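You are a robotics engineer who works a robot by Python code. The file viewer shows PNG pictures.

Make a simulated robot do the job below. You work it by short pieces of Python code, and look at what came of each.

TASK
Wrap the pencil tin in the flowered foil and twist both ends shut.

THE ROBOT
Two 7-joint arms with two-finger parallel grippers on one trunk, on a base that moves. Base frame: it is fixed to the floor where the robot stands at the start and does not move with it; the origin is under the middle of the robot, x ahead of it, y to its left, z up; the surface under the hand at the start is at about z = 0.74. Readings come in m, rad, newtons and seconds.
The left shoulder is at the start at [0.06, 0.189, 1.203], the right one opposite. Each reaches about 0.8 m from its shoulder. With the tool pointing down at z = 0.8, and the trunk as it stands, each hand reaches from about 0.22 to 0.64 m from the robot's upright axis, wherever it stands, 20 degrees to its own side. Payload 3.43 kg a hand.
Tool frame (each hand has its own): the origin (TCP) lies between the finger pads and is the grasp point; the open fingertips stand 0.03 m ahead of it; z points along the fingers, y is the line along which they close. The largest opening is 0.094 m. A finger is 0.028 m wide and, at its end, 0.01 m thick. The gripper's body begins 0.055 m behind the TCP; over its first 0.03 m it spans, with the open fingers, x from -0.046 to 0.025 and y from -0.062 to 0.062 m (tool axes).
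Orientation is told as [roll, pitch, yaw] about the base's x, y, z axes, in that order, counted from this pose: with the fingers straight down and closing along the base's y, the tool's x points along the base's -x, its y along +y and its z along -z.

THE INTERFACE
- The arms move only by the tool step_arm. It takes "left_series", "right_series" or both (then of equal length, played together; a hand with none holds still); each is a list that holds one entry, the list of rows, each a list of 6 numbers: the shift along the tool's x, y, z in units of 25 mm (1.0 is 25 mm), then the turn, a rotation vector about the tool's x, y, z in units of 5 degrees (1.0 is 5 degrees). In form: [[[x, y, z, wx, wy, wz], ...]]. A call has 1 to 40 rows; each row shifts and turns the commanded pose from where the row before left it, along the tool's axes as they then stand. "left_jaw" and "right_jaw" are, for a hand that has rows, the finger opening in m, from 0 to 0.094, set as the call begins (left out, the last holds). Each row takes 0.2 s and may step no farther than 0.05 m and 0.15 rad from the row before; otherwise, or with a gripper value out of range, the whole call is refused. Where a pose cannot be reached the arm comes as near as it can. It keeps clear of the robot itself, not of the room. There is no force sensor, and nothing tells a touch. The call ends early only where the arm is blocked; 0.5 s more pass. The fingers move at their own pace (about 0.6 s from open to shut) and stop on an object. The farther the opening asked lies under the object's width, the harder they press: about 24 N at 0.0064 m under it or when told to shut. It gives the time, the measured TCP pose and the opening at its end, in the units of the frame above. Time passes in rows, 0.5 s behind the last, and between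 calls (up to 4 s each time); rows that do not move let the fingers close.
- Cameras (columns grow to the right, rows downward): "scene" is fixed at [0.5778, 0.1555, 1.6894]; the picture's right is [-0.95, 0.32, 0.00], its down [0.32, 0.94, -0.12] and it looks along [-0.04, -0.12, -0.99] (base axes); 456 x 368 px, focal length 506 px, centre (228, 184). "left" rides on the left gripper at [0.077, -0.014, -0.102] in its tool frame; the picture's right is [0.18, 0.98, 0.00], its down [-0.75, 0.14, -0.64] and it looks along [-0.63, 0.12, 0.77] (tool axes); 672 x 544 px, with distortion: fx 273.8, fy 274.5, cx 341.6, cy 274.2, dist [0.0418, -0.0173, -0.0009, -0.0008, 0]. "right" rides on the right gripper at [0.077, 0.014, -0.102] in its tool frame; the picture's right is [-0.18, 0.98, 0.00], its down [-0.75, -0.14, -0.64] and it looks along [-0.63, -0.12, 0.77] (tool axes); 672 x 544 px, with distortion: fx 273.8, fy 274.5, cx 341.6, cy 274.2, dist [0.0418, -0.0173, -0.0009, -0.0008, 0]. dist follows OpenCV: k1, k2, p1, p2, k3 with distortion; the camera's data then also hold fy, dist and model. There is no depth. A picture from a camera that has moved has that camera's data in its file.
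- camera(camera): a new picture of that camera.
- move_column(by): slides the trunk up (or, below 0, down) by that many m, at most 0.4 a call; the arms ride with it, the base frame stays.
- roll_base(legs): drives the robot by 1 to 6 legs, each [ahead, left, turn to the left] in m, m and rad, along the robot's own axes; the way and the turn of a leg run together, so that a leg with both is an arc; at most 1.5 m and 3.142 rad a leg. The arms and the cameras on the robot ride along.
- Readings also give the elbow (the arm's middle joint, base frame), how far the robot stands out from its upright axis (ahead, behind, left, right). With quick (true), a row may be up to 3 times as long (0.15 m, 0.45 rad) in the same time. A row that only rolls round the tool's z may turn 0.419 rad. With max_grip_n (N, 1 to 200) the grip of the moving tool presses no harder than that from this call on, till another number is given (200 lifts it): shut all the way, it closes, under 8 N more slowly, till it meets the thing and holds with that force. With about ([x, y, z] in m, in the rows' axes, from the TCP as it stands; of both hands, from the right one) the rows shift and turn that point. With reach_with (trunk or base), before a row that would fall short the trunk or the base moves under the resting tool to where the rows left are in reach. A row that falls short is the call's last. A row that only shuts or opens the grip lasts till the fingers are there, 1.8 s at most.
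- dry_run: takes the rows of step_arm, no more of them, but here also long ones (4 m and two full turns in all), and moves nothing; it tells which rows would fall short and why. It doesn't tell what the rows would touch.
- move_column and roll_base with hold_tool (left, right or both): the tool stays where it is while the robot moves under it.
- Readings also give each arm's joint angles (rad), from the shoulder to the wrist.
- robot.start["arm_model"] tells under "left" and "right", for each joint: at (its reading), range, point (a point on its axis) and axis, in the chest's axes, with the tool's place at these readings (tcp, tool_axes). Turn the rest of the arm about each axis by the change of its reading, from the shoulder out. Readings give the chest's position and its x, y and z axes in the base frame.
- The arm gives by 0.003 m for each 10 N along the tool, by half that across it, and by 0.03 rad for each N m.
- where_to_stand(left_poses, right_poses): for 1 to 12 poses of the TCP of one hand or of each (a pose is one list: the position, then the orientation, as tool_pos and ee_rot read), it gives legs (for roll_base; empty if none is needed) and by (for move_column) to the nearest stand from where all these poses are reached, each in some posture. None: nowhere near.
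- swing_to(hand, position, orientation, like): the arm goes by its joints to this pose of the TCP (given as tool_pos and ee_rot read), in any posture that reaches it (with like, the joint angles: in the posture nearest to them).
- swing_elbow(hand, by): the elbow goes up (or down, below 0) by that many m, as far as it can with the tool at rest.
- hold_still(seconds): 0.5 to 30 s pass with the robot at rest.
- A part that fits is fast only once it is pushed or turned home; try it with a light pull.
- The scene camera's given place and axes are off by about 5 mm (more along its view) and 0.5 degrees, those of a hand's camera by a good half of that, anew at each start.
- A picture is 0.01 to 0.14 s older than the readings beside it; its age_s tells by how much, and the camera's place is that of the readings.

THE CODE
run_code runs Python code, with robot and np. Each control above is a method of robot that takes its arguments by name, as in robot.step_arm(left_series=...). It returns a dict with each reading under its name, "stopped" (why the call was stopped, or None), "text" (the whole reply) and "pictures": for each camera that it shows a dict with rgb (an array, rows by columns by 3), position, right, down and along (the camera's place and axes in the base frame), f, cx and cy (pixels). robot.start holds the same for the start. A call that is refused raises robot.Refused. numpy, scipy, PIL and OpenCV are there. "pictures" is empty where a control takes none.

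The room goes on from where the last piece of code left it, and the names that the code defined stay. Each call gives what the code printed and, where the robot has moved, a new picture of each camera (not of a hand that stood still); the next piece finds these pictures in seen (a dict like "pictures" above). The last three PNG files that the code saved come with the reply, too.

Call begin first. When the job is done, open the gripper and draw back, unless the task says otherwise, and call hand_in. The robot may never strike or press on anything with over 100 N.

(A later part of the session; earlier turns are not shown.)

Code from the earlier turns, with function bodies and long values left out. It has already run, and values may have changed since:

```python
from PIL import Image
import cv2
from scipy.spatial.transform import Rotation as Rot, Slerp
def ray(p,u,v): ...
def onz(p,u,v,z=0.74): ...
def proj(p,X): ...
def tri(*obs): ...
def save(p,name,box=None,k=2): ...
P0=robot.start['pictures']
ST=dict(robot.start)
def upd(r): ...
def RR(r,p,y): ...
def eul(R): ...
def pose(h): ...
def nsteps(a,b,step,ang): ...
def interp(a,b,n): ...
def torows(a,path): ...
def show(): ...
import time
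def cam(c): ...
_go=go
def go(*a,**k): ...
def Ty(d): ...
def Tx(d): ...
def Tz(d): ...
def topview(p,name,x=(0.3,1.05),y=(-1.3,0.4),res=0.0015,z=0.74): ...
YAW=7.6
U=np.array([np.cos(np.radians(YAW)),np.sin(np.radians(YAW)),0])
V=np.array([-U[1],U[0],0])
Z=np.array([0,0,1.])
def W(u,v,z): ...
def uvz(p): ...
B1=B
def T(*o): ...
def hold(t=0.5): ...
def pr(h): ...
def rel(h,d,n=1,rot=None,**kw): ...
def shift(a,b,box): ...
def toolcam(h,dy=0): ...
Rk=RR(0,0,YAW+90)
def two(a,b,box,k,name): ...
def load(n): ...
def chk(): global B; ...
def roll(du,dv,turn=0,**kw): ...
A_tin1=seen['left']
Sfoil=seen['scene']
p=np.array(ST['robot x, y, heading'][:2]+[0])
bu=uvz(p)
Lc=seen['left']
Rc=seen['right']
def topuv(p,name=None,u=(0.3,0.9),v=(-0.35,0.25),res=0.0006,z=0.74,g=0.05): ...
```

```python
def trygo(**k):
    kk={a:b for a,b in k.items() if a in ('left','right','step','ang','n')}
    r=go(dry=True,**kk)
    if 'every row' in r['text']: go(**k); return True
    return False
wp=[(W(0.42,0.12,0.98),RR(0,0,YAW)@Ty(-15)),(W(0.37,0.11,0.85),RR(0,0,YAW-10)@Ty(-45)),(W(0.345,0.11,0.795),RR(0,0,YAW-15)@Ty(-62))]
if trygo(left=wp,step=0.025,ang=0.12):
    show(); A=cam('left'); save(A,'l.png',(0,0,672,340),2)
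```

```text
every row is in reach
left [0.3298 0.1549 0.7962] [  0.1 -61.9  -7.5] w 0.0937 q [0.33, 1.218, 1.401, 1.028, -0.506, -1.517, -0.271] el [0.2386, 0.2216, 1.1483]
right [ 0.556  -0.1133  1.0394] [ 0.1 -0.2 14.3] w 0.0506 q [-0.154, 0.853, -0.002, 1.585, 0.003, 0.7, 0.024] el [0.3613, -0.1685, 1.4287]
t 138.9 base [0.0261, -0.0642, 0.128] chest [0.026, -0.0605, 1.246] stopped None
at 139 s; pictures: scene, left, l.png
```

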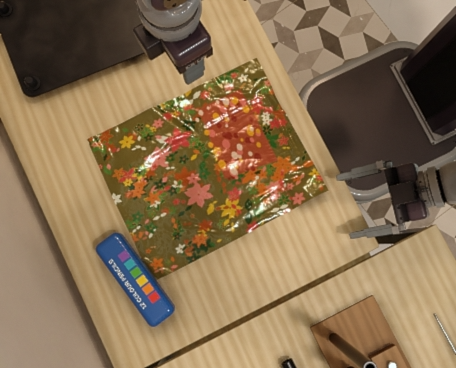

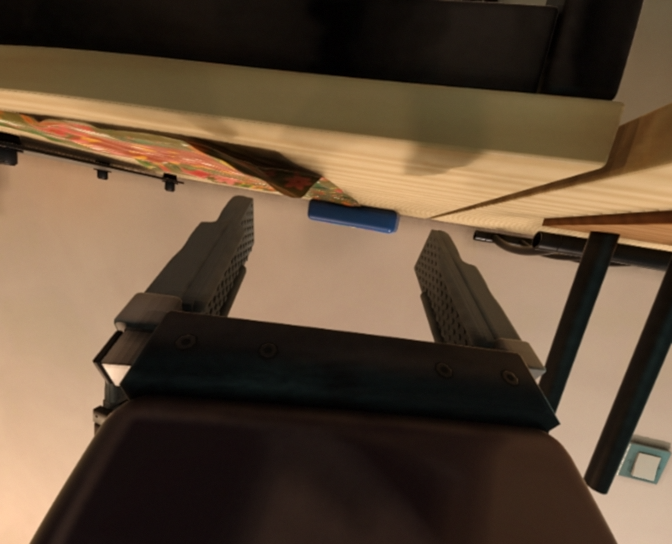

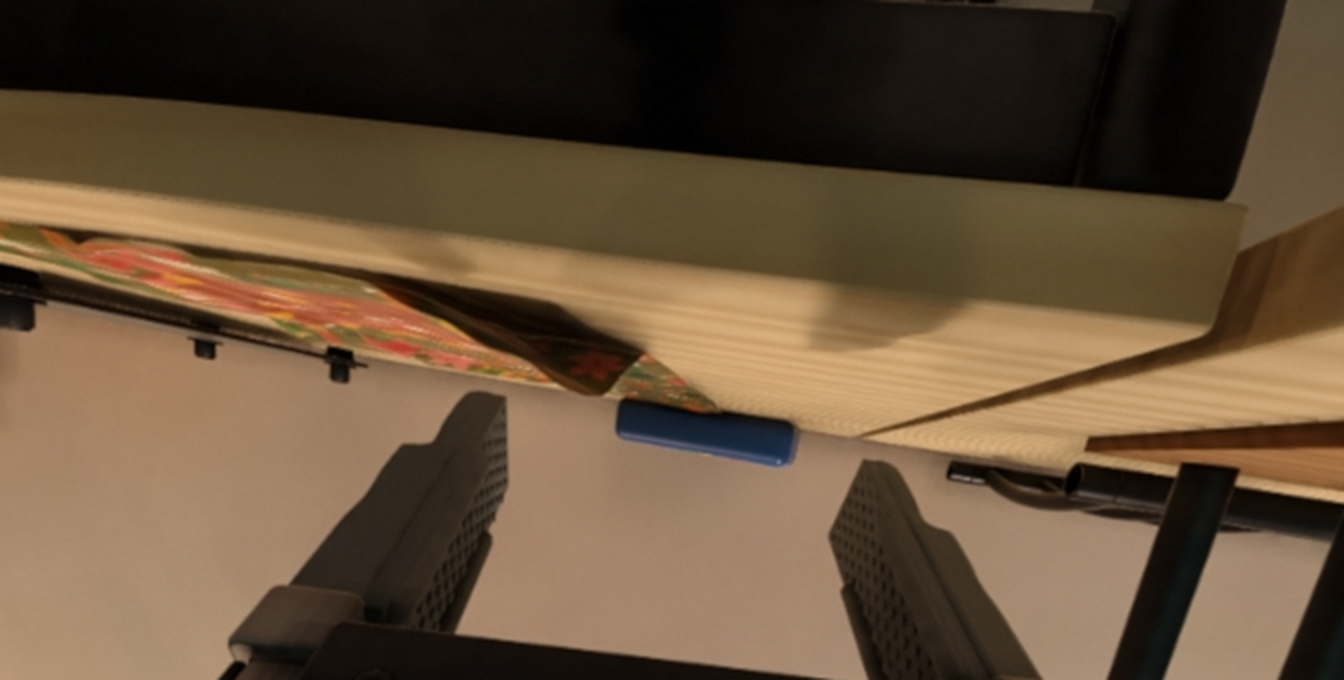

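```python
print('wheel hub',T((B1,232,10),(P0['right'],319,133)))
wp=[(W(0.33,0.11,0.86),RR(0,0,YAW-10)@Ty(-45)),(W(0.30,0.10,0.86),RR(0,0,YAW)@Ty(-5))]
if trygo(left=wp,step=0.025,ang=0.12):
    A1=cam('left'); save(A1,'l.png',(0,0,672,340),2)
    go(left=(W(0.27,0.03,0.84),RR(0,0,YAW)@Ty(-5))); A2=cam('left'); save(A2,'l2.png',(0,0,672,340),2)
show()
```

```text
wheel hub (array([ 0.399 , -0.2076,  0.4405]), [0.0122, 0.0122])
every row is in reach
  off left [-0.0027 -0.0025 -0.0003] 0.4
left [0.2632 0.0671 0.8392] [-0.1 -5.   7.7] w 0.0937 q [-0.489, 0.651, 1.094, 1.712, 0.101, -0.398, 0.405] el [0.291, 0.0467, 1.3089]
right [ 0.5561 -0.1138  1.0394] [ 0.1 -0.2 14.3] w 0.0506 q [-0.154, 0.853, -0.002, 1.585, 0.003, 0.7, 0.024] el [0.3592, -0.1673, 1.4284]
t 143.1 base [0.0261, -0.0642, 0.128] chest [0.0267, -0.0609, 1.2461] stopped None
at 143 s; pictures: scene, left, l.png, l2.png
```

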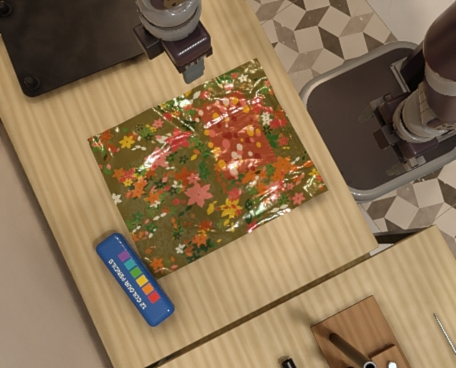

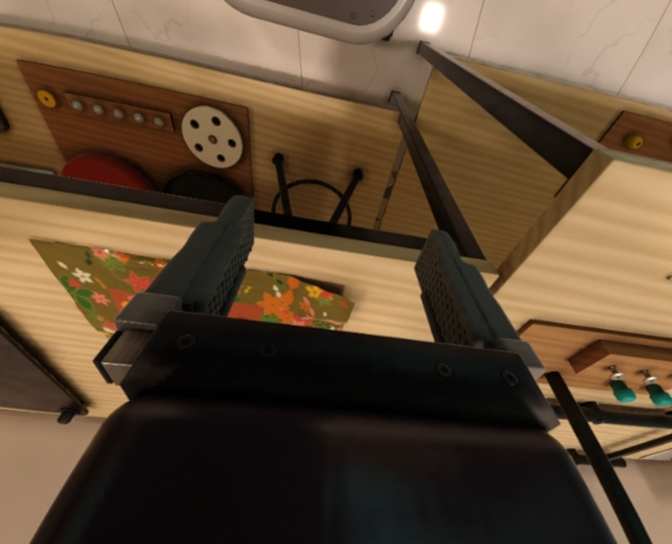

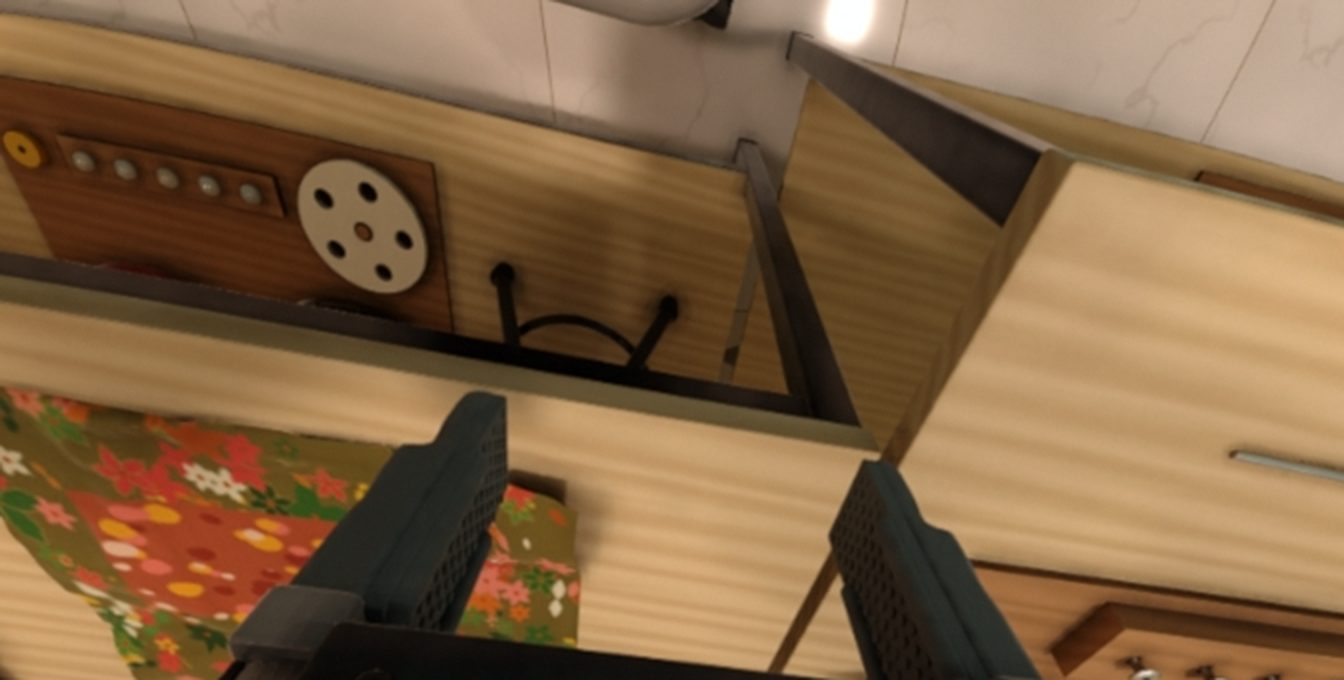

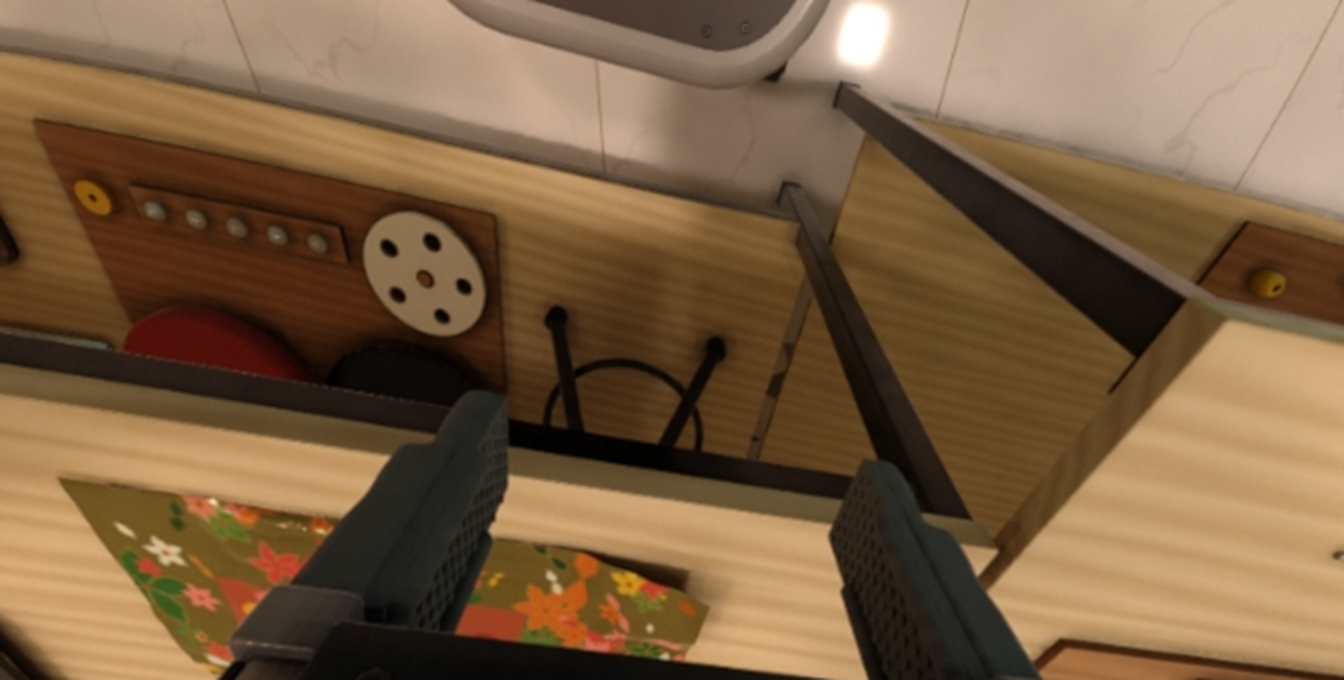

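```python
print('left table corner',T((A1,1072/2,165/2),(A2,1225/2,320/2)),uvz(onz(A2,1225/2,320/2,0.74)),uvz(onz(A1,1072/2,165/2,0.74)))
print('my corner',uvz(onz(A2,997/2,549/2,0.74)))
print('left leg foot',uvz(onz(A2,840/2,85/2,0)),'my leg foot',uvz(onz(A2,785/2,185/2,0)))
print('hub',T((A1,363/2,231/2),(A2,425/2,279/2),(B1,232,10)))
print('plate corner',T((A1,433/2,163/2),(A2,494/2,215/2)))
print('shelf corner',T((A1,745/2,173/2),(A2,798/2,222/2)))
print('base screws',T((A2,706/2,31/2),(seen['scene'],352,194)))
for z in (0.15,0.2,0.25): print(z,uvz(onz(A2,560/2,50/2,z)),uvz(onz(A2,828/2,0,z)))
```

```text
left table corner (array([0.2287, 0.2095, 0.7378]), [0.0001, 0.0001]) [0.2281 0.2074 0.74  ] [0.2287 0.2081 0.74  ]
my corner [0.3418 0.1962 0.74  ]
left leg foot [0.2346 0.212  0.    ] my leg foot [0.3504 0.1766 0.    ]
hub (array([ 0.4798, -0.2579,  0.2368]), [0.0023, 0.0016, 0.0037])
plate corner (array([ 0.4116, -0.1862,  0.1845]), [0.0006, 0.0006])
shelf corner (array([0.3489, 0.1703, 0.1907]), [0.0005, 0.0005])
base screws (array([0.2082, 0.0648, 0.2452]), [0.0368, 0.0368])
0.15 [ 0.2544 -0.1179  0.15  ] [0.1678 0.1442 0.15  ]
0.2 [ 0.2499 -0.1093  0.2   ] [0.1688 0.136  0.2   ]
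0.25 [ 0.2453 -0.1008  0.25  ] [0.1698 0.1278 0.25  ]
at 143 s; pictures: none, as the robot has not moved
```

```python
from scipy.optimize import least_squares
AM=robot.start['arm_model']
def fk(h,q,pts=False):
    m=AM[h]; R=np.eye(3); t=np.zeros(3); P=[]
    for i in range(7):
        a=np.array(m['axis'][i]);a=a/np.linalg.norm(a);p=np.array(m['point'][i]); P.append(R@p+t)
        Ri=Rot.from_rotvec(a*(q[i]-m['at'][i])).as_matrix()
        t=t+R@(p-Ri@p); R=R@Ri
    out=(R@np.array(m['tcp'])+t,R@np.array(m['tool_axes']).T)
    return out+(np.array(P),) if pts else out
def chest(bu=None,bv=None,hd=None,cz=None):
    c=np.array(ST['chest position']); h=ST['robot x, y, heading'][2]
    if bu is not None: c=W(bu,bv,c[2])
    if hd is not None: h=np.radians(hd)
    if cz is not None: c[2]=cz
    return c,Rot.from_euler('z',h).as_matrix()
def ik(h,p,R,ch=None,q0=None,margin=0.02):
    c,Rc=ch or chest(); pl=Rc.T@(p-c); Rl=Rc.T@R
    rg=np.array(AM[h]['range']); lo,hi=rg[:,0]+margin,rg[:,1]-margin
    q0=np.clip(np.array(ST[h+'_joint angles'] if q0 is None else q0),lo+1e-4,hi-1e-4)
    def f(q):
        a,b=fk(h,q); return np.r_[a-pl,0.2*Rot.from_matrix(Rl.T@b).as_rotvec(),0.001*(q-q0)]
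    s_=least_squares(f,q0,bounds=(lo,hi),max_nfev=60); return s_.x,float(np.linalg.norm(s_.fun[:6]))
c,Rc=chest()
for h in ('left','right'):
    a,b=fk(h,ST[h+'_joint angles']); print(c+Rc@a,pose(h)[0])
for cz in (1.25,1.15,1.05,0.95):
  for hd in (YAW,YAW-15):
    print(cz,hd,[ (lambda x:(round(x[1],3)))(ik('left',W(0.765,0.06,0.775),RR(0,0,-71.5)@Tx(tl),chest(0.10,-0.06,hd,cz),q0=[0,1.4,0,0.8,0,0.8,-1.4])) for tl in (0,-10,10)])
```

```text
[0.2625 0.0662 0.8393] [0.2632 0.0671 0.8392]
[ 0.5555 -0.1114  1.0417] [ 0.5561 -0.1138  1.0394]
1.25 7.6 [0.055, 0.034, 0.077]
1.25 -7.4 [0.022, 0.0, 0.045]
1.15 7.6 [0.03, 0.006, 0.057]
1.15 -7.4 [0.002, 0.0, 0.031]
1.05 7.6 [0.027, 0.0, 0.056]
1.05 -7.4 [0.003, 0.0, 0.033]
0.95 7.6 [0.038, 0.009, 0.068]
0.95 -7.4 [0.017, 0.0, 0.048]
at 143 s; pictures: none, as the robot has not moved
```

```python
ok=trygo(left=[(W(0.36,0.07,0.92),RR(0,0,YAW-20)),(W(0.45,0.08,1.06),RR(0,0,-71.5))],right=[(W(0.48,-0.22,1.05),RR(0,0,YAW)),(W(0.42,-0.28,1.06),RR(0,0,YAW))],step=0.03,ang=0.14)
if ok:
    roll(0.075,0.0); upd(robot.move_column(by=-0.15)); show(); pr('left'); pr('right')
```

```text
every row is in reach
  off left [ 0.0039 -0.0026 -0.0007] 0.5
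base uv [ 0.088  -0.0644] head 7.0 None
left [0.512  0.1444 0.9084] [ -0.2   0.  -71.6] w 0.0937 q [-0.119, 0.363, 0.508, 1.693, -0.002, 0.581, -1.253] el [0.3368, 0.1445, 1.32]
right [ 0.5245 -0.212   0.9112] [0.3 0.1 7.6] w 0.0506 q [0.068, 0.492, 0.141, 2.066, 0.007, 0.443, -0.082] el [0.3786, -0.2192, 1.3458]
t 150.4 base [0.0955, -0.0522, 0.122] chest [0.0997, -0.0518, 1.0994] stopped None
left uvz [0.5266 0.0754 0.9084] rpy [ -0.2   0.  -71.6] w 0.0937
right uvz [ 0.4919 -0.2795  0.9112] rpy [0.3 0.1 7.6] w 0.0506
at 150 s; pictures: scene, right, left
```

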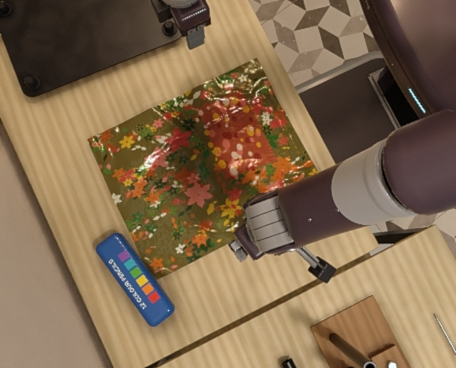

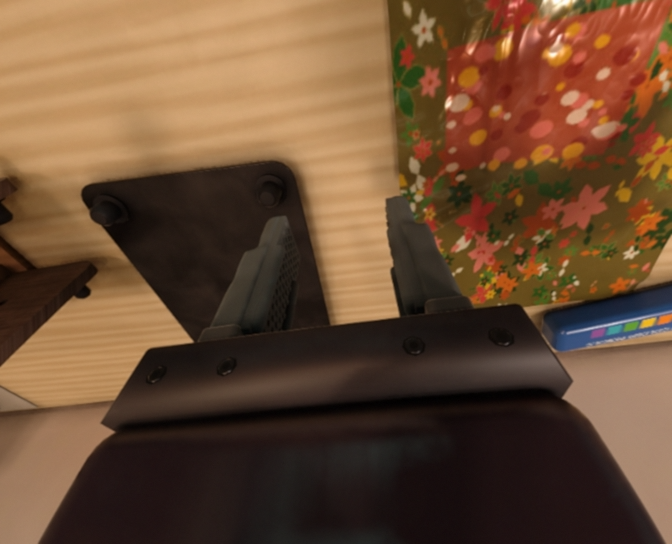

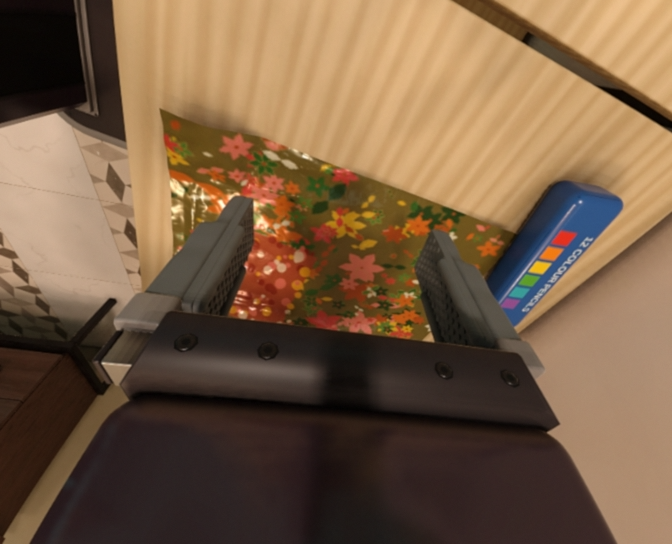

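```python
Rt=RR(0,0,-71.5)@Tx(-10)
print(Rt[:,2])
if trygo(left=[(W(0.66,0.08,0.90),Rt)],step=0.025):
    A1=cam('left')
    if trygo(left=[(W(0.745,0.05,0.855),Rt)],step=0.02):
        A2=cam('left'); save(A2,'l.png',(150,0,550,330),3)
show();pr('left')
```

```text
[ 0.1647  0.0551 -0.9848]
every row is in reach
every row is in reach
left [0.7342 0.148  0.8568] [ 10.2   0.1 -71.2] w 0.0937 q [-0.136, 1.194, 0.134, 0.75, -0.079, 0.895, -1.187] el [0.4429, 0.1399, 1.1615]
right [ 0.5248 -0.2117  0.9111] [0.3 0.1 7.6] w 0.0506 q [0.068, 0.49, 0.141, 2.068, 0.007, 0.442, -0.082] el [0.3812, -0.2195, 1.347]
t 154.2 base [0.0955, -0.0522, 0.122] chest [0.1, -0.0521, 1.0988] stopped None
left uvz [0.7473 0.0496 0.8568] rpy [ 10.2   0.1 -71.2] w 0.0937
at 154 s; pictures: scene, left, l.png
```

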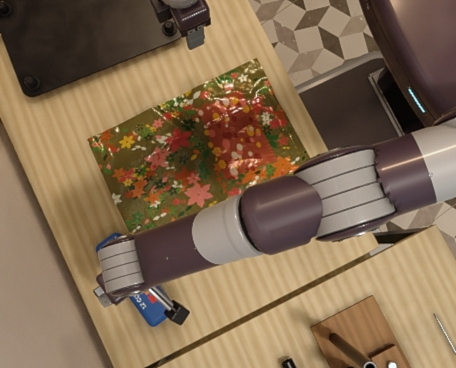

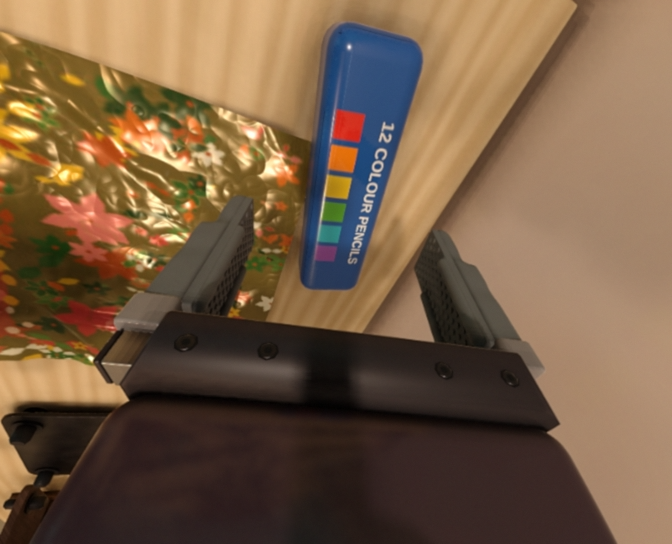

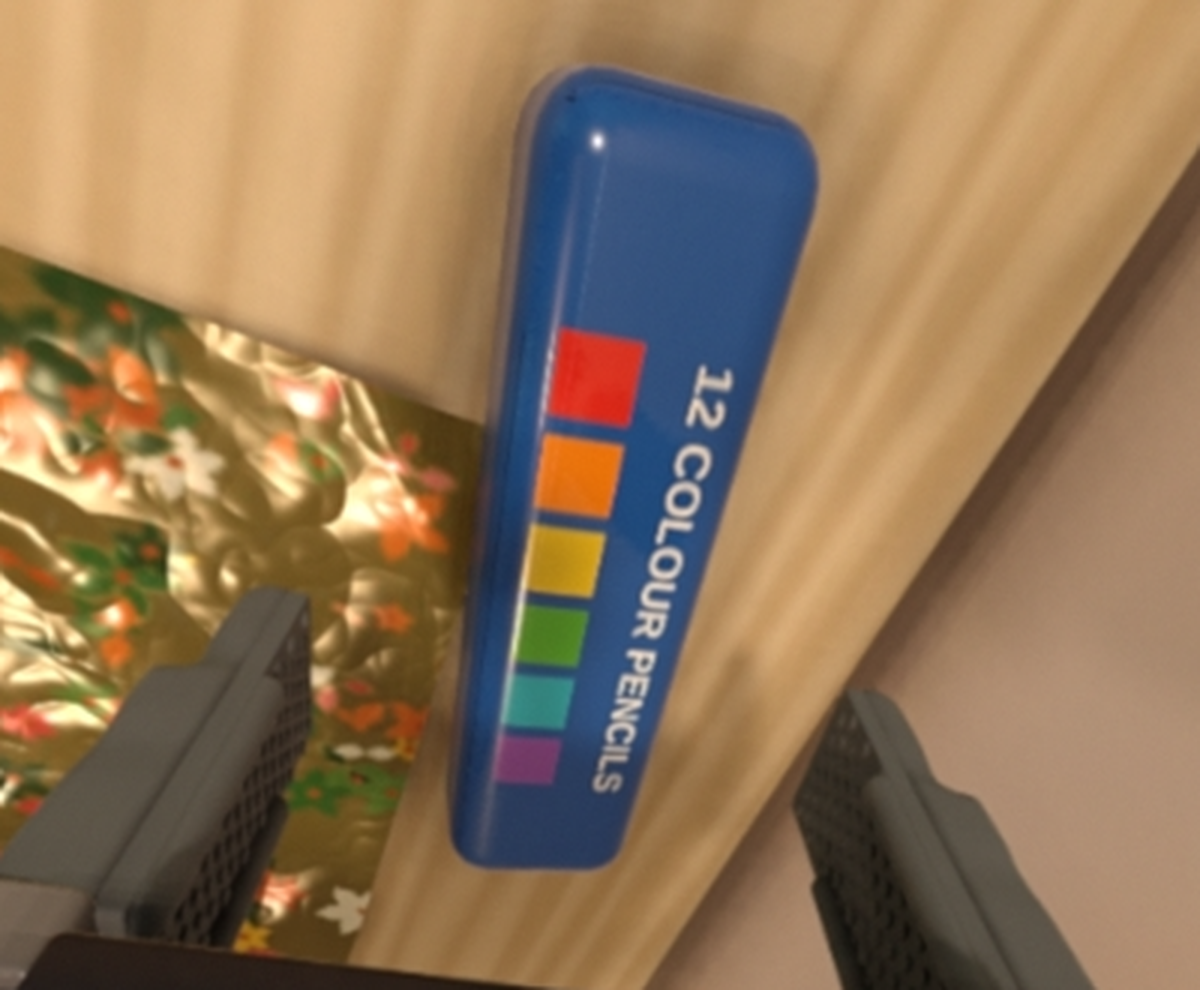

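```python
def blob(p,rgbmask):
    im=p['rgb'].astype(int); m=rgbmask(im[...,0],im[...,1],im[...,2]).astype(np.uint8)
    return m
def tinmask(p):
    im=p['rgb'].astype(int); r_,g_,b_=im[...,0],im[...,1],im[...,2]
    return ((b_>r_+12)&(b_>g_+5)&(b_>45)).astype(np.uint8)
def redc(p):
    tm=tinmask(p); n,lab,st,_=cv2.connectedComponentsWithStats(tm); k=1+np.argmax(st[1:,4])
    hull=cv2.convexHull(np.argwhere(lab==k)[:,::-1].astype(np.int32)); H=np.zeros_like(tm); cv2.fillConvexPoly(H,hull,1)
    im=p['rgb'].astype(int); m=((im[...,0]>150)&(im[...,1]<75)&(im[...,2]<70)&(H>0)).astype(np.uint8)
    n,lab,st,c=cv2.connectedComponentsWithStats(m); k=1+np.argmax(st[1:,4]); return c[k],hull[:,0]
obs=[]
for p in (A1,A2,A_tin1):
    c,h=redc(p); obs.append((p,*c)); print(c)
X,e=T(*obs); print(X,e); zt=X[2]
c,h=redc(A2)
pts=np.array([uvz(onz(A2,*q,zt-0.004))[:2] for q in h]).astype(np.float32)
print(cv2.minAreaRect(pts))
c,h=redc(Sfoil); pts=np.array([uvz(onz(Sfoil,*q,zt-0.008))[:2] for q in h]).astype(np.float32); print(cv2.minAreaRect(pts), uvz(onz(Sfoil,*c,zt)))
topuv(A2,'t.png',u=(0.68,0.86),v=(-0.06,0.17),res=0.00025,z=zt,g=0.02);
```

```text
[417.175  188.8333]
[347.9237 125.4687]
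[521.7697 155.9152]
[0.7481 0.0915 0.7834] [0.0005, 0.0006, 0.001]
((0.7652572989463806, 0.04915216565132141), (0.05216352641582489, 0.17530159652233124), 10.838922500610352)
((0.7670141458511353, 0.0550929494202137), (0.05522935464978218, 0.17781727015972137), 11.055336952209473) [0.75   0.0986 0.7834]
at 154 s; pictures: t.png
```

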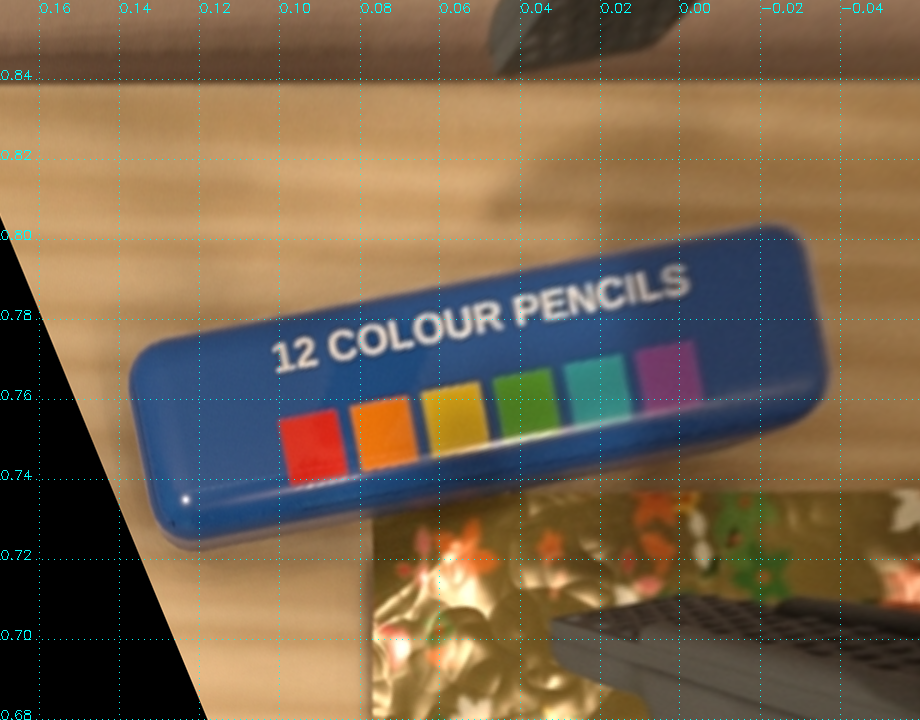

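```python
for tl in (0,-3,-5,-7,-10):
    Rt=RR(0,0,YAW+10.9-90)@Tx(tl)
    wp=[(W(0.766,0.05,0.762)-Rt[:,2]*0.06,Rt),(W(0.766,0.05,0.762)-Rt[:,2]*0.022,Rt)]
    r=go(left=wp,step=0.01,dry=True)
    if 'every row' in r['text']: print(tl); break
go(left=wp,step=0.01,lj=0.075); pr('left')
```

```text
left hand would fall short: row 2, 3, 4 (row 2: joint 6 at its end (1 is at the shoulder); short by 0.01 m and 0.052 rad; no clear posture reaches the last pose from here; it does with the base 0.1 m ahead and 0.0 to the left; it does with the tool turned by [0.175, -0.489, 0.0] rad about the base axes; with reach_with the robot looks for a place from which the rows are in reach)
left hand would fall short: row 2, 3, 4 (row 2: joint 6 at its end (1 is at the shoulder); short by 0.009 m and 0.035 rad; no clear posture reaches the last pose from here; it does with the base 0.1 m ahead and 0.0 to the left; it does with the tool turned by [0.157, -0.489, 0.0] rad about the base axes; with reach_with the robot looks for a place from which the rows are in reach)
left hand would fall short: row 2, 3, 4 (row 2: joint 6 at its end (1 is at the shoulder); short by 0.006 m and 0.017 rad; no clear posture reaches the last pose from here; it does with the base 0.1 m ahead and 0.0 to the left; it does with the tool turned by [0.157, -0.489, 0.0] rad about the base axes; with reach_with the robot looks for a place from which the rows are in reach)
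left hand would fall short: row 3, 4 (row 3: joint 6 at its end (1 is at the shoulder); short by 0.006 m and 0.017 rad; no clear posture reaches the last pose from here; it does with the base 0.1 m ahead and 0.0 to the left; it does with the tool turned by [0.157, -0.489, 0.0] rad about the base axes; with reach_with the robot looks for a place from which the rows are in reach)
every row is in reach
-10
left uvz [0.7624 0.0505 0.7813] rpy [ 10.3  -0.2 -71.7] w 0.0749
at 156 s; pictures: scene, left
```

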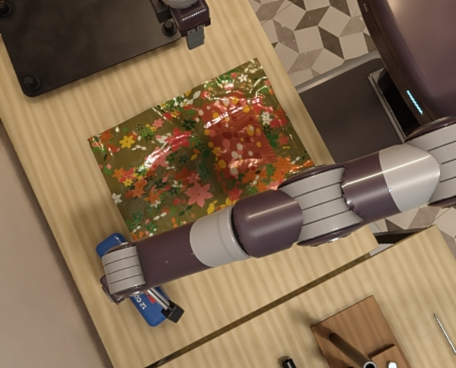

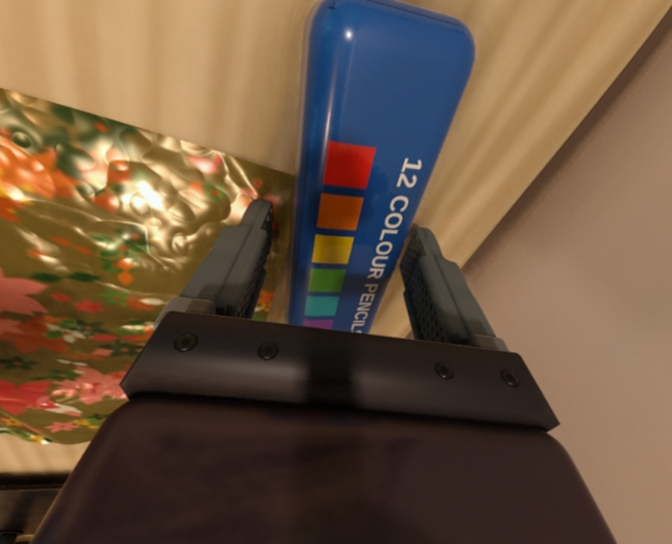

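```python
def jaw(h,w,n=3,**kw):
    r=upd(robot.step_arm(**{h+'_series':[[[0]*6]*n],h+'_jaw':w},**kw)); return ST[h+'_gripper_width']
print(jaw('left',0.03)); pr('left')
p,_=pose('left')
trygo(left=[(p+Z*0.025-U*0.003,Rt),(W(0.72,0.07,0.86),Rt),(W(0.66,0.10,0.90),RR(0,0,YAW-90))],step=0.015); pr('left')
```

```text
0.0583
left uvz [0.7626 0.0505 0.7813] rpy [ 10.2  -0.2 -71.7] w 0.0583
every row is in reach
  off left [ 0.0001 -0.0028  0.0021] 0.4
left uvz [0.6598 0.0972 0.9021] rpy [  0.2   0.3 -82.2] w 0.0583
at 160 s; pictures: scene, left
```

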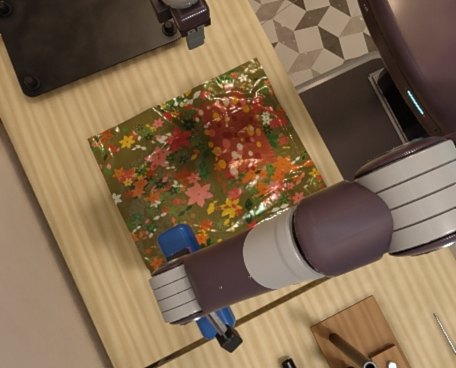

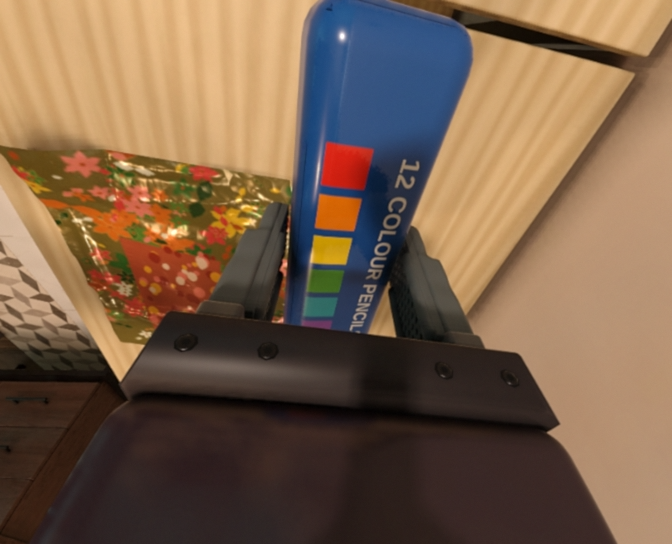

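```python
SOFF=np.array([-0.002,-0.005,0])
cs=[uvz(onz(Sfoil,70+a/4,40+b/4,z))+SOFF for a,b,z in ((70,398,0.742),(747,71,0.742),(1034,603,0.762),(345,962,0.742))]
print(np.array(cs),np.mean(cs,0))
Rt=RR(0,0,YAW)@Tx(-10)
ctr=W(0.562,-0.082,0.765)
trygo(left=[(W(0.60,0.0,0.88),RR(0,0,YAW-45)@Tx(-10)),(ctr-Rt[:,2]*0.0196+Z*0.03,Rt)],right=[(W(0.46,-0.32,0.91),RR(0,0,YAW+30)),(W(0.50,-0.34,0.92),RR(0,0,YAW+80))],step=0.02,ang=0.1)
pr('left');pr('right')
```

```text
[[ 0.7422 -0.2275  0.742 ]
 [ 0.3796 -0.2295  0.742 ]
 [ 0.3799  0.0636  0.762 ]
 [ 0.7377  0.0703  0.742 ]] [ 0.5599 -0.0808  0.747 ]
every row is in reach
left uvz [ 0.5618 -0.0849  0.8166] rpy [9.6 0.2 7.3] w 0.0583
right uvz [ 0.5008 -0.3402  0.9192] rpy [ 0.1 -0.1 87.7] w 0.0506
at 164 s; pictures: scene, right, left
```

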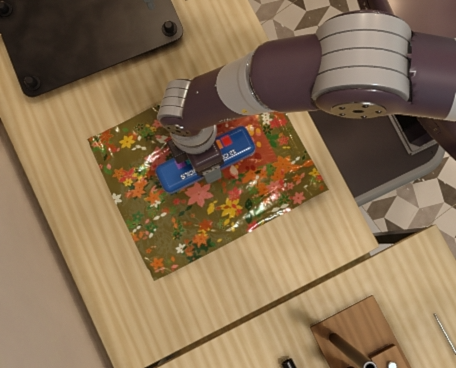

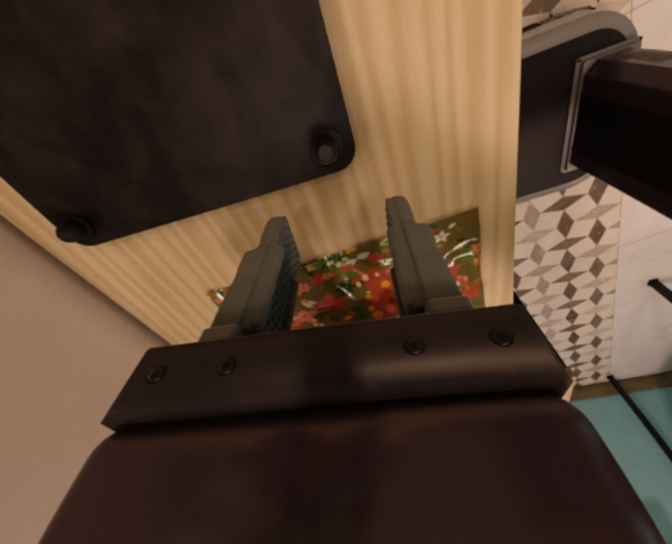

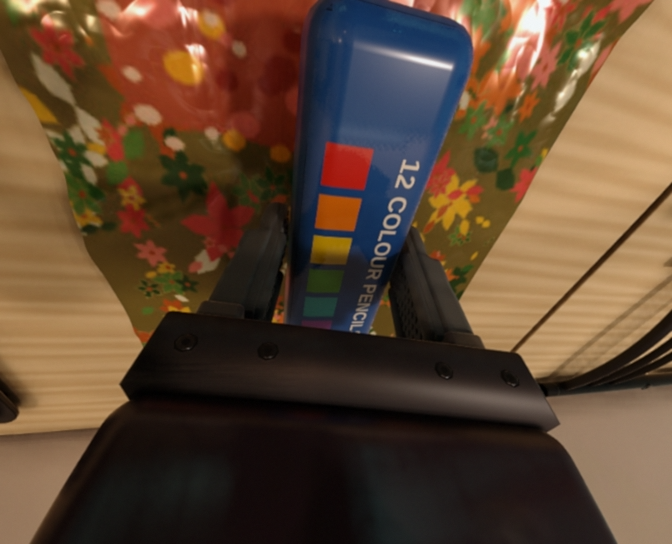

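```python
Rt=RR(0,0,YAW+0.4)@Tx(-10)
go(left=(W(0.560,-0.0845,0.79),Rt),step=0.01); pr('left')
go(left=(W(0.560,-0.0845,0.783),Rt),step=0.004); pr('left')
jaw('left',0.08)
go(left=[(W(0.560,-0.09,0.83),Rt),(W(0.52,-0.08,0.93),RR(0,0,YAW))],step=0.02)
A1=cam('left')
topuv(A1,'t.png',u=(0.35,0.78),v=(-0.28,0.12),res=0.0005,z=0.742)
c,h=redc(A1) if False else (None,None)
def tinrect(p,z=0.779):
    tm=tinmask(p); n,lab,st,_=cv2.connectedComponentsWithStats(tm); k=1+np.argmax(st[1:,4])
    hull=cv2.convexHull(np.argwhere(lab==k)[:,::-1].astype(np.int32))[:,0]
    pts=np.array([uvz(onz(p,*q,z))[:2] for q in hull]).astype(np.float32); return cv2.minAreaRect(pts)
print(tinrect(A1))
```

```text
off left [-0.0013 -0.0019 -0.003 ] 0.2
left uvz [ 0.5585 -0.0862  0.787 ] rpy [10.1  0.1  7.9] w 0.0583
left uvz [ 0.56   -0.0838  0.7837] rpy [10.3  0.2  8.4] w 0.0583
((0.5609166622161865, -0.08036432415246964), (0.176413431763649, 0.05090104788541794), 1.0864249467849731)
at 169 s; pictures: scene, left, t.png
```

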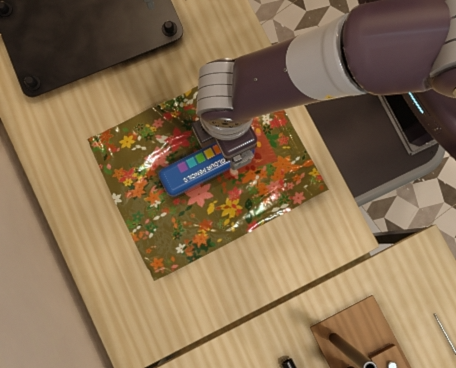

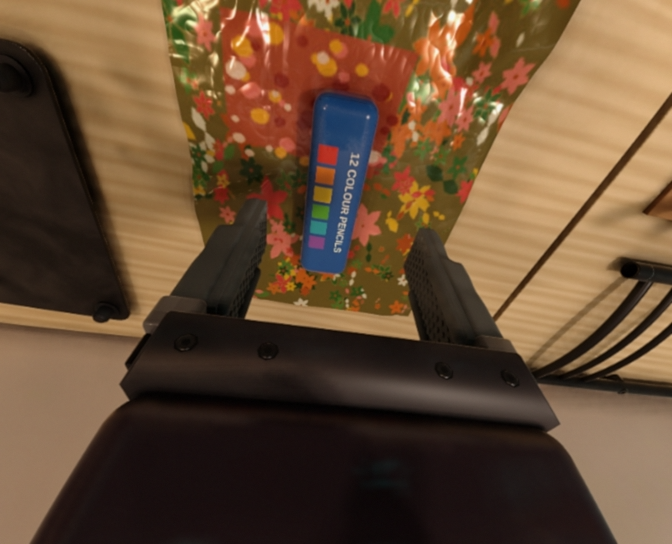

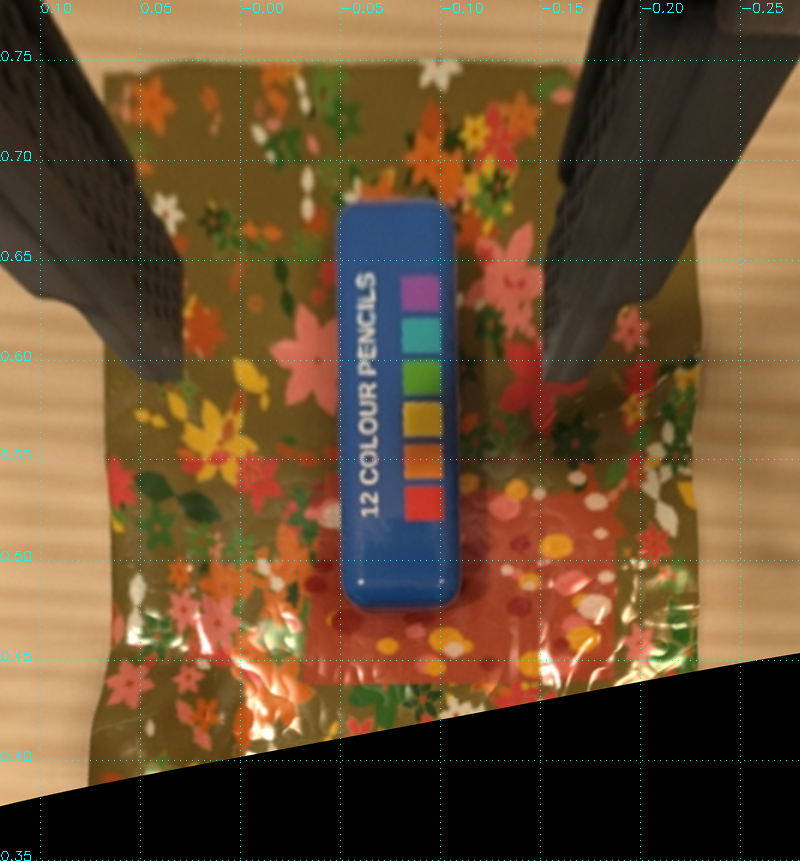

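```python
def fix(h,p,R,tol=0.0012,k=2):
    for i in range(k):
        a,b=pose(h)
        if np.linalg.norm(a-p)<tol and Rot.from_matrix(b.T@R).magnitude()<0.012: break
        _go(**{h:(p,R)})
Rv=RR(0,0,YAW+1)
go(left=[(W(0.561,-0.080,0.84),Rv),(W(0.561,-0.080,0.782),Rv)],lj=0.066,step=0.015); fix('left',W(0.561,-0.080,0.782),Rv); pr('left')
c=pose('left')[0][2]
for i in range(8):
    rel('left',-Z*0.002); c-=0.002; z=pose('left')[0][2]; print(round(c,4),z,round(z-c,4))
    if z-c>0.0022: break
pr('left')
```

```text
left uvz [ 0.5608 -0.0796  0.7809] rpy [-0.1 -0.1  8.7] w 0.0661
0.7789 0.7794 0.0005
0.7769 0.7783 0.0014
0.7749 0.7762 0.0013
0.7729 0.7743 0.0014
0.7709 0.7735 0.0026
left uvz [ 0.5596 -0.0817  0.7735] rpy [-0.2 -0.2  8.7] w 0.0661
at 175 s; pictures: scene, left
```

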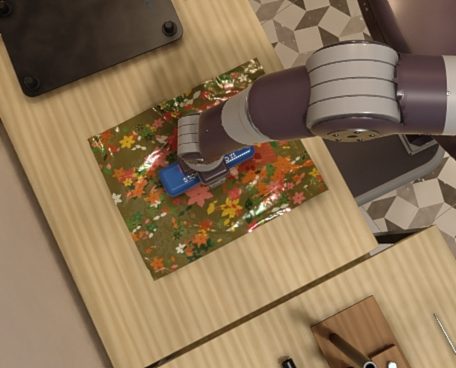

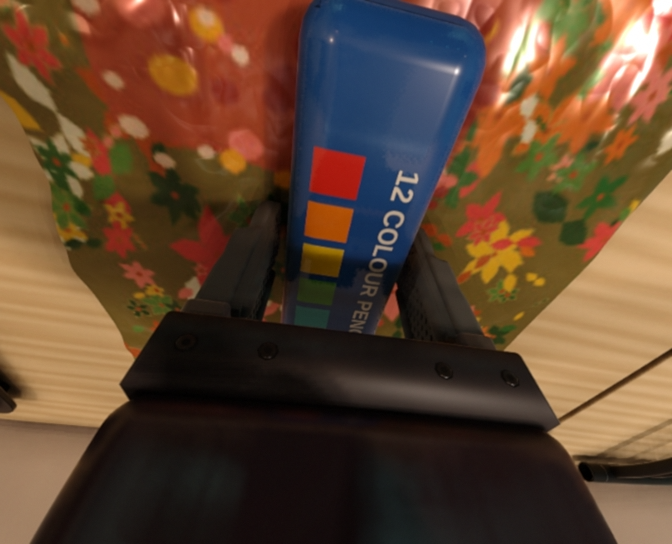

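```python
rel('left',-Z*0.001); pr('left'); Aref=cam('left')
def rows(h,rr,**kw):
    r=upd(robot.step_arm(**{h+'_series':[[[float(x) for x in row] for row in rr]]},**kw))
    if r['stopped']: print('STOPPED',r['stopped'])
    for kk in r:
        if 'reach' in kk or 'block' in kk: print('!!',kk,r[kk])
    return r
t0=time.time()
rows('left',[[0,0,0,0,0,-0.5]]*4); pr('left'); A=cam('left')
print(shift(Aref,A,(100,40,260,200)),shift(Aref,A,(490,60,600,200)),shift(Aref,A,(300,130,430,260)),time.time()-t0)
```

```text
left uvz [ 0.5612 -0.0804  0.7696] rpy [-0.2 -0.2  8.7] w 0.0661
left uvz [ 0.5603 -0.0783  0.7708] rpy [ 0.1 -0.2 18.4] w 0.0661
(-23.83, -4.74) (10.21, 36.09) (12.44, -0.2) 8.155450344085693
at 177 s; pictures: scene, left
```

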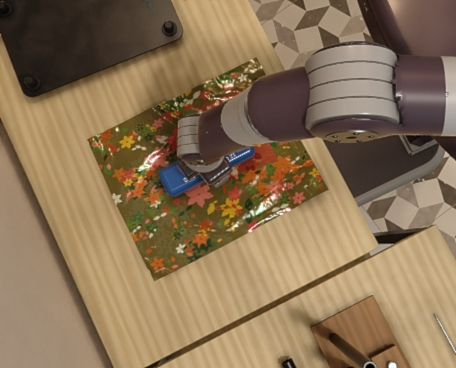

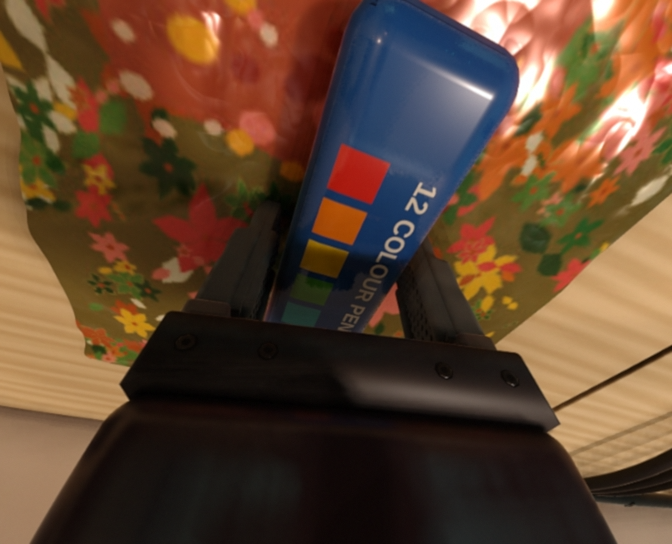

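```python
rows('left',[[0,0,0,0,0,0.5]]*4); pr('left')
c=0.7699
for i in range(5):
    rel('left',-Z*0.0015); c-=0.0015; z=pose('left')[0][2]; print(round(c,4),z,round(z-c,4))
    if z-c>0.003: break
pr('left')
```

```text
left uvz [ 0.5614 -0.0806  0.7699] rpy [0.  0.1 8.8] w 0.0661
0.7684 0.7699 0.0015
0.7669 0.7699 0.003
0.7654 0.7699 0.0045
left uvz [ 0.5617 -0.0807  0.7699] rpy [ 0.  -0.1  8.8] w 0.066
at 179 s; pictures: scene, left
```

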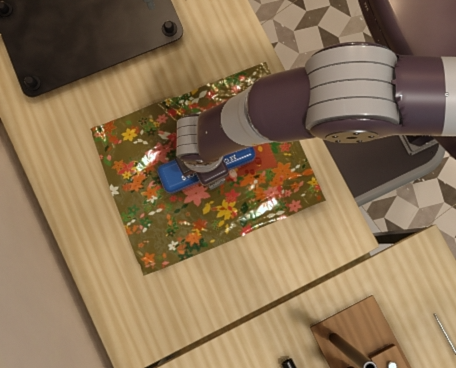

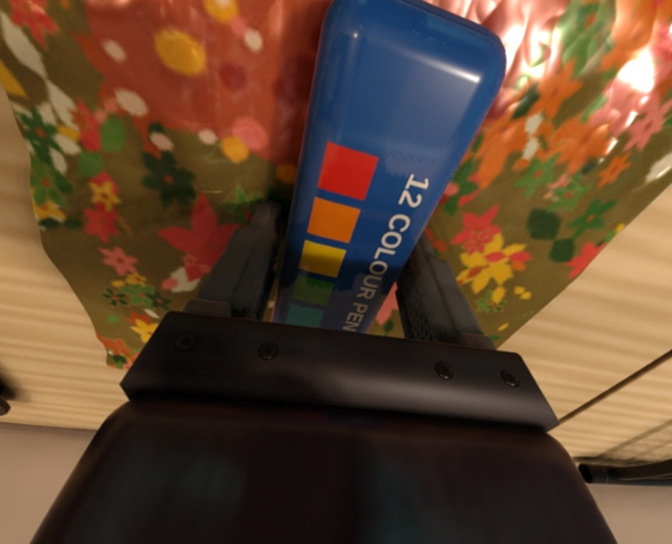

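```python
rel('left',Z*0.002); pr('left'); Aref=cam('left')
t0=time.time()
rows('left',[[0,0,0,0,0,-0.6]]*5); pr('left'); A=cam('left')
print(shift(Aref,A,(100,40,260,200)),shift(Aref,A,(490,60,600,200)),shift(Aref,A,(300,130,430,260)),time.time()-t0)
```

```text
left uvz [ 0.5618 -0.0807  0.7699] rpy [0.  0.1 8.8] w 0.066
left uvz [ 0.5633 -0.079   0.771 ] rpy [ 0.1 -0.1 23.5] w 0.066
(-0.2, -0.1) (0.83, 0.32) (0.0, 0.33) 7.959583282470703
at 181 s; pictures: scene, left
```

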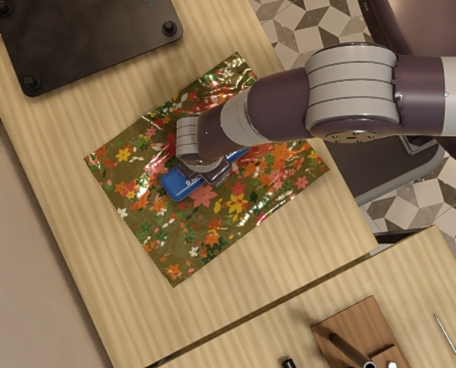

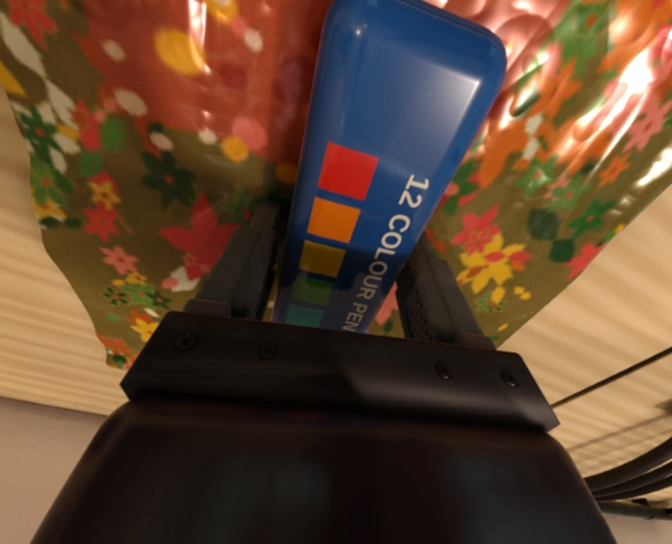

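```python
t0=time.time()
rows('left',[[0,0,0,0,0,-1.0]]*16); pr('left'); A=cam('left')
print(shift(Aref,A,(100,40,260,200)),shift(Aref,A,(490,60,600,200)),shift(Aref,A,(300,130,430,260)),time.time()-t0)
S=cam('scene'); S['position']=S['position']+W(*SOFF); topuv(S,'t.png',u=(0.3,0.8),v=(-0.35,0.2),res=0.0006);show()
```

```text
left uvz [ 0.5637 -0.0792  0.771 ] rpy [  0.    0.1 103.2] w 0.0661
(-0.98, -1.01) (1.62, -0.55) (0.49, 0.6) 19.458528995513916
left [ 0.5692 -0.004   0.771 ] [  0.    0.1 103.2] w 0.0661 q [-0.452, 0.951, 0.349, 1.316, 0.0, 0.524, 2.131] el [0.4095, 0.0477, 1.1962]
right [ 0.5414 -0.272   0.9202] [ 0.1 -0.1 87.7] w 0.0506 q [0.234, 0.482, 0.143, 1.984, 0.003, 0.534, -1.642] el [0.3742, -0.2509, 1.339]
t 184.5 base [0.0956, -0.0522, 0.122] chest [0.0996, -0.0521, 1.0922] stopped None
at 185 s; pictures: scene, left, t.png
```

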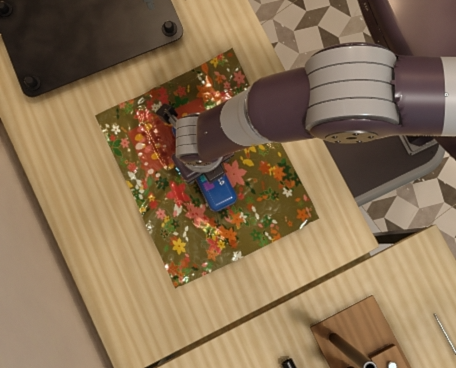

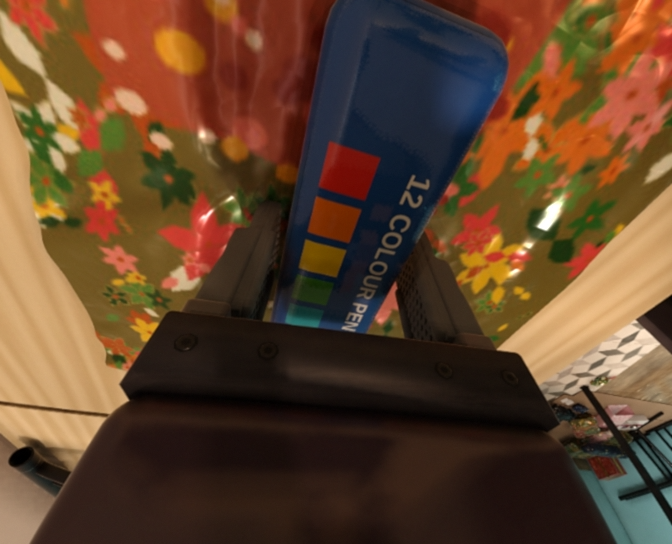

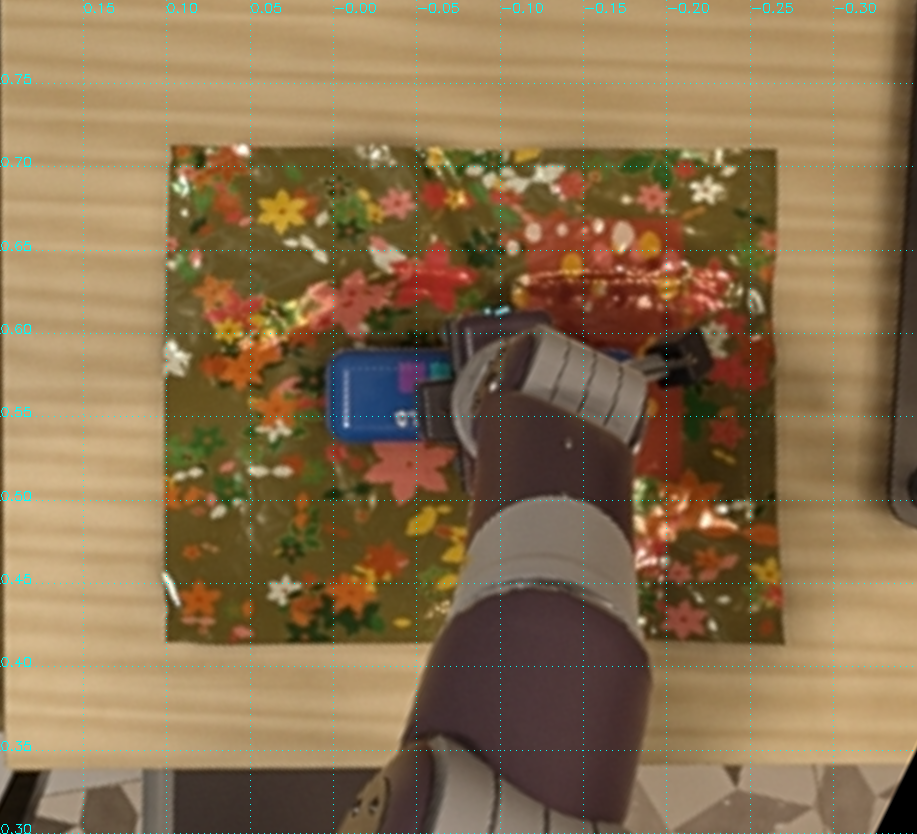

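```python
t0=time.time()
p,R=pose('left')
row=list(R.T@(-U*0.01)/0.025)+[0,0,0]
print(robot.dry_run(left_series=[[row]*17])['text'])
rel('left',-U*0.09,n=9); pr('left'); A=cam('left'); print(shift(Aref,A,(100,40,260,200)),shift(Aref,A,(300,130,430,260)),time.time()-t0)
```

```text
every row is in reach
left uvz [ 0.4727 -0.0808  0.7705] rpy [ -0.1   0.1 103.6] w 0.0661
(-0.93, -0.24) (0.21, 0.31) 15.018780946731567
at 187 s; pictures: scene, left
```

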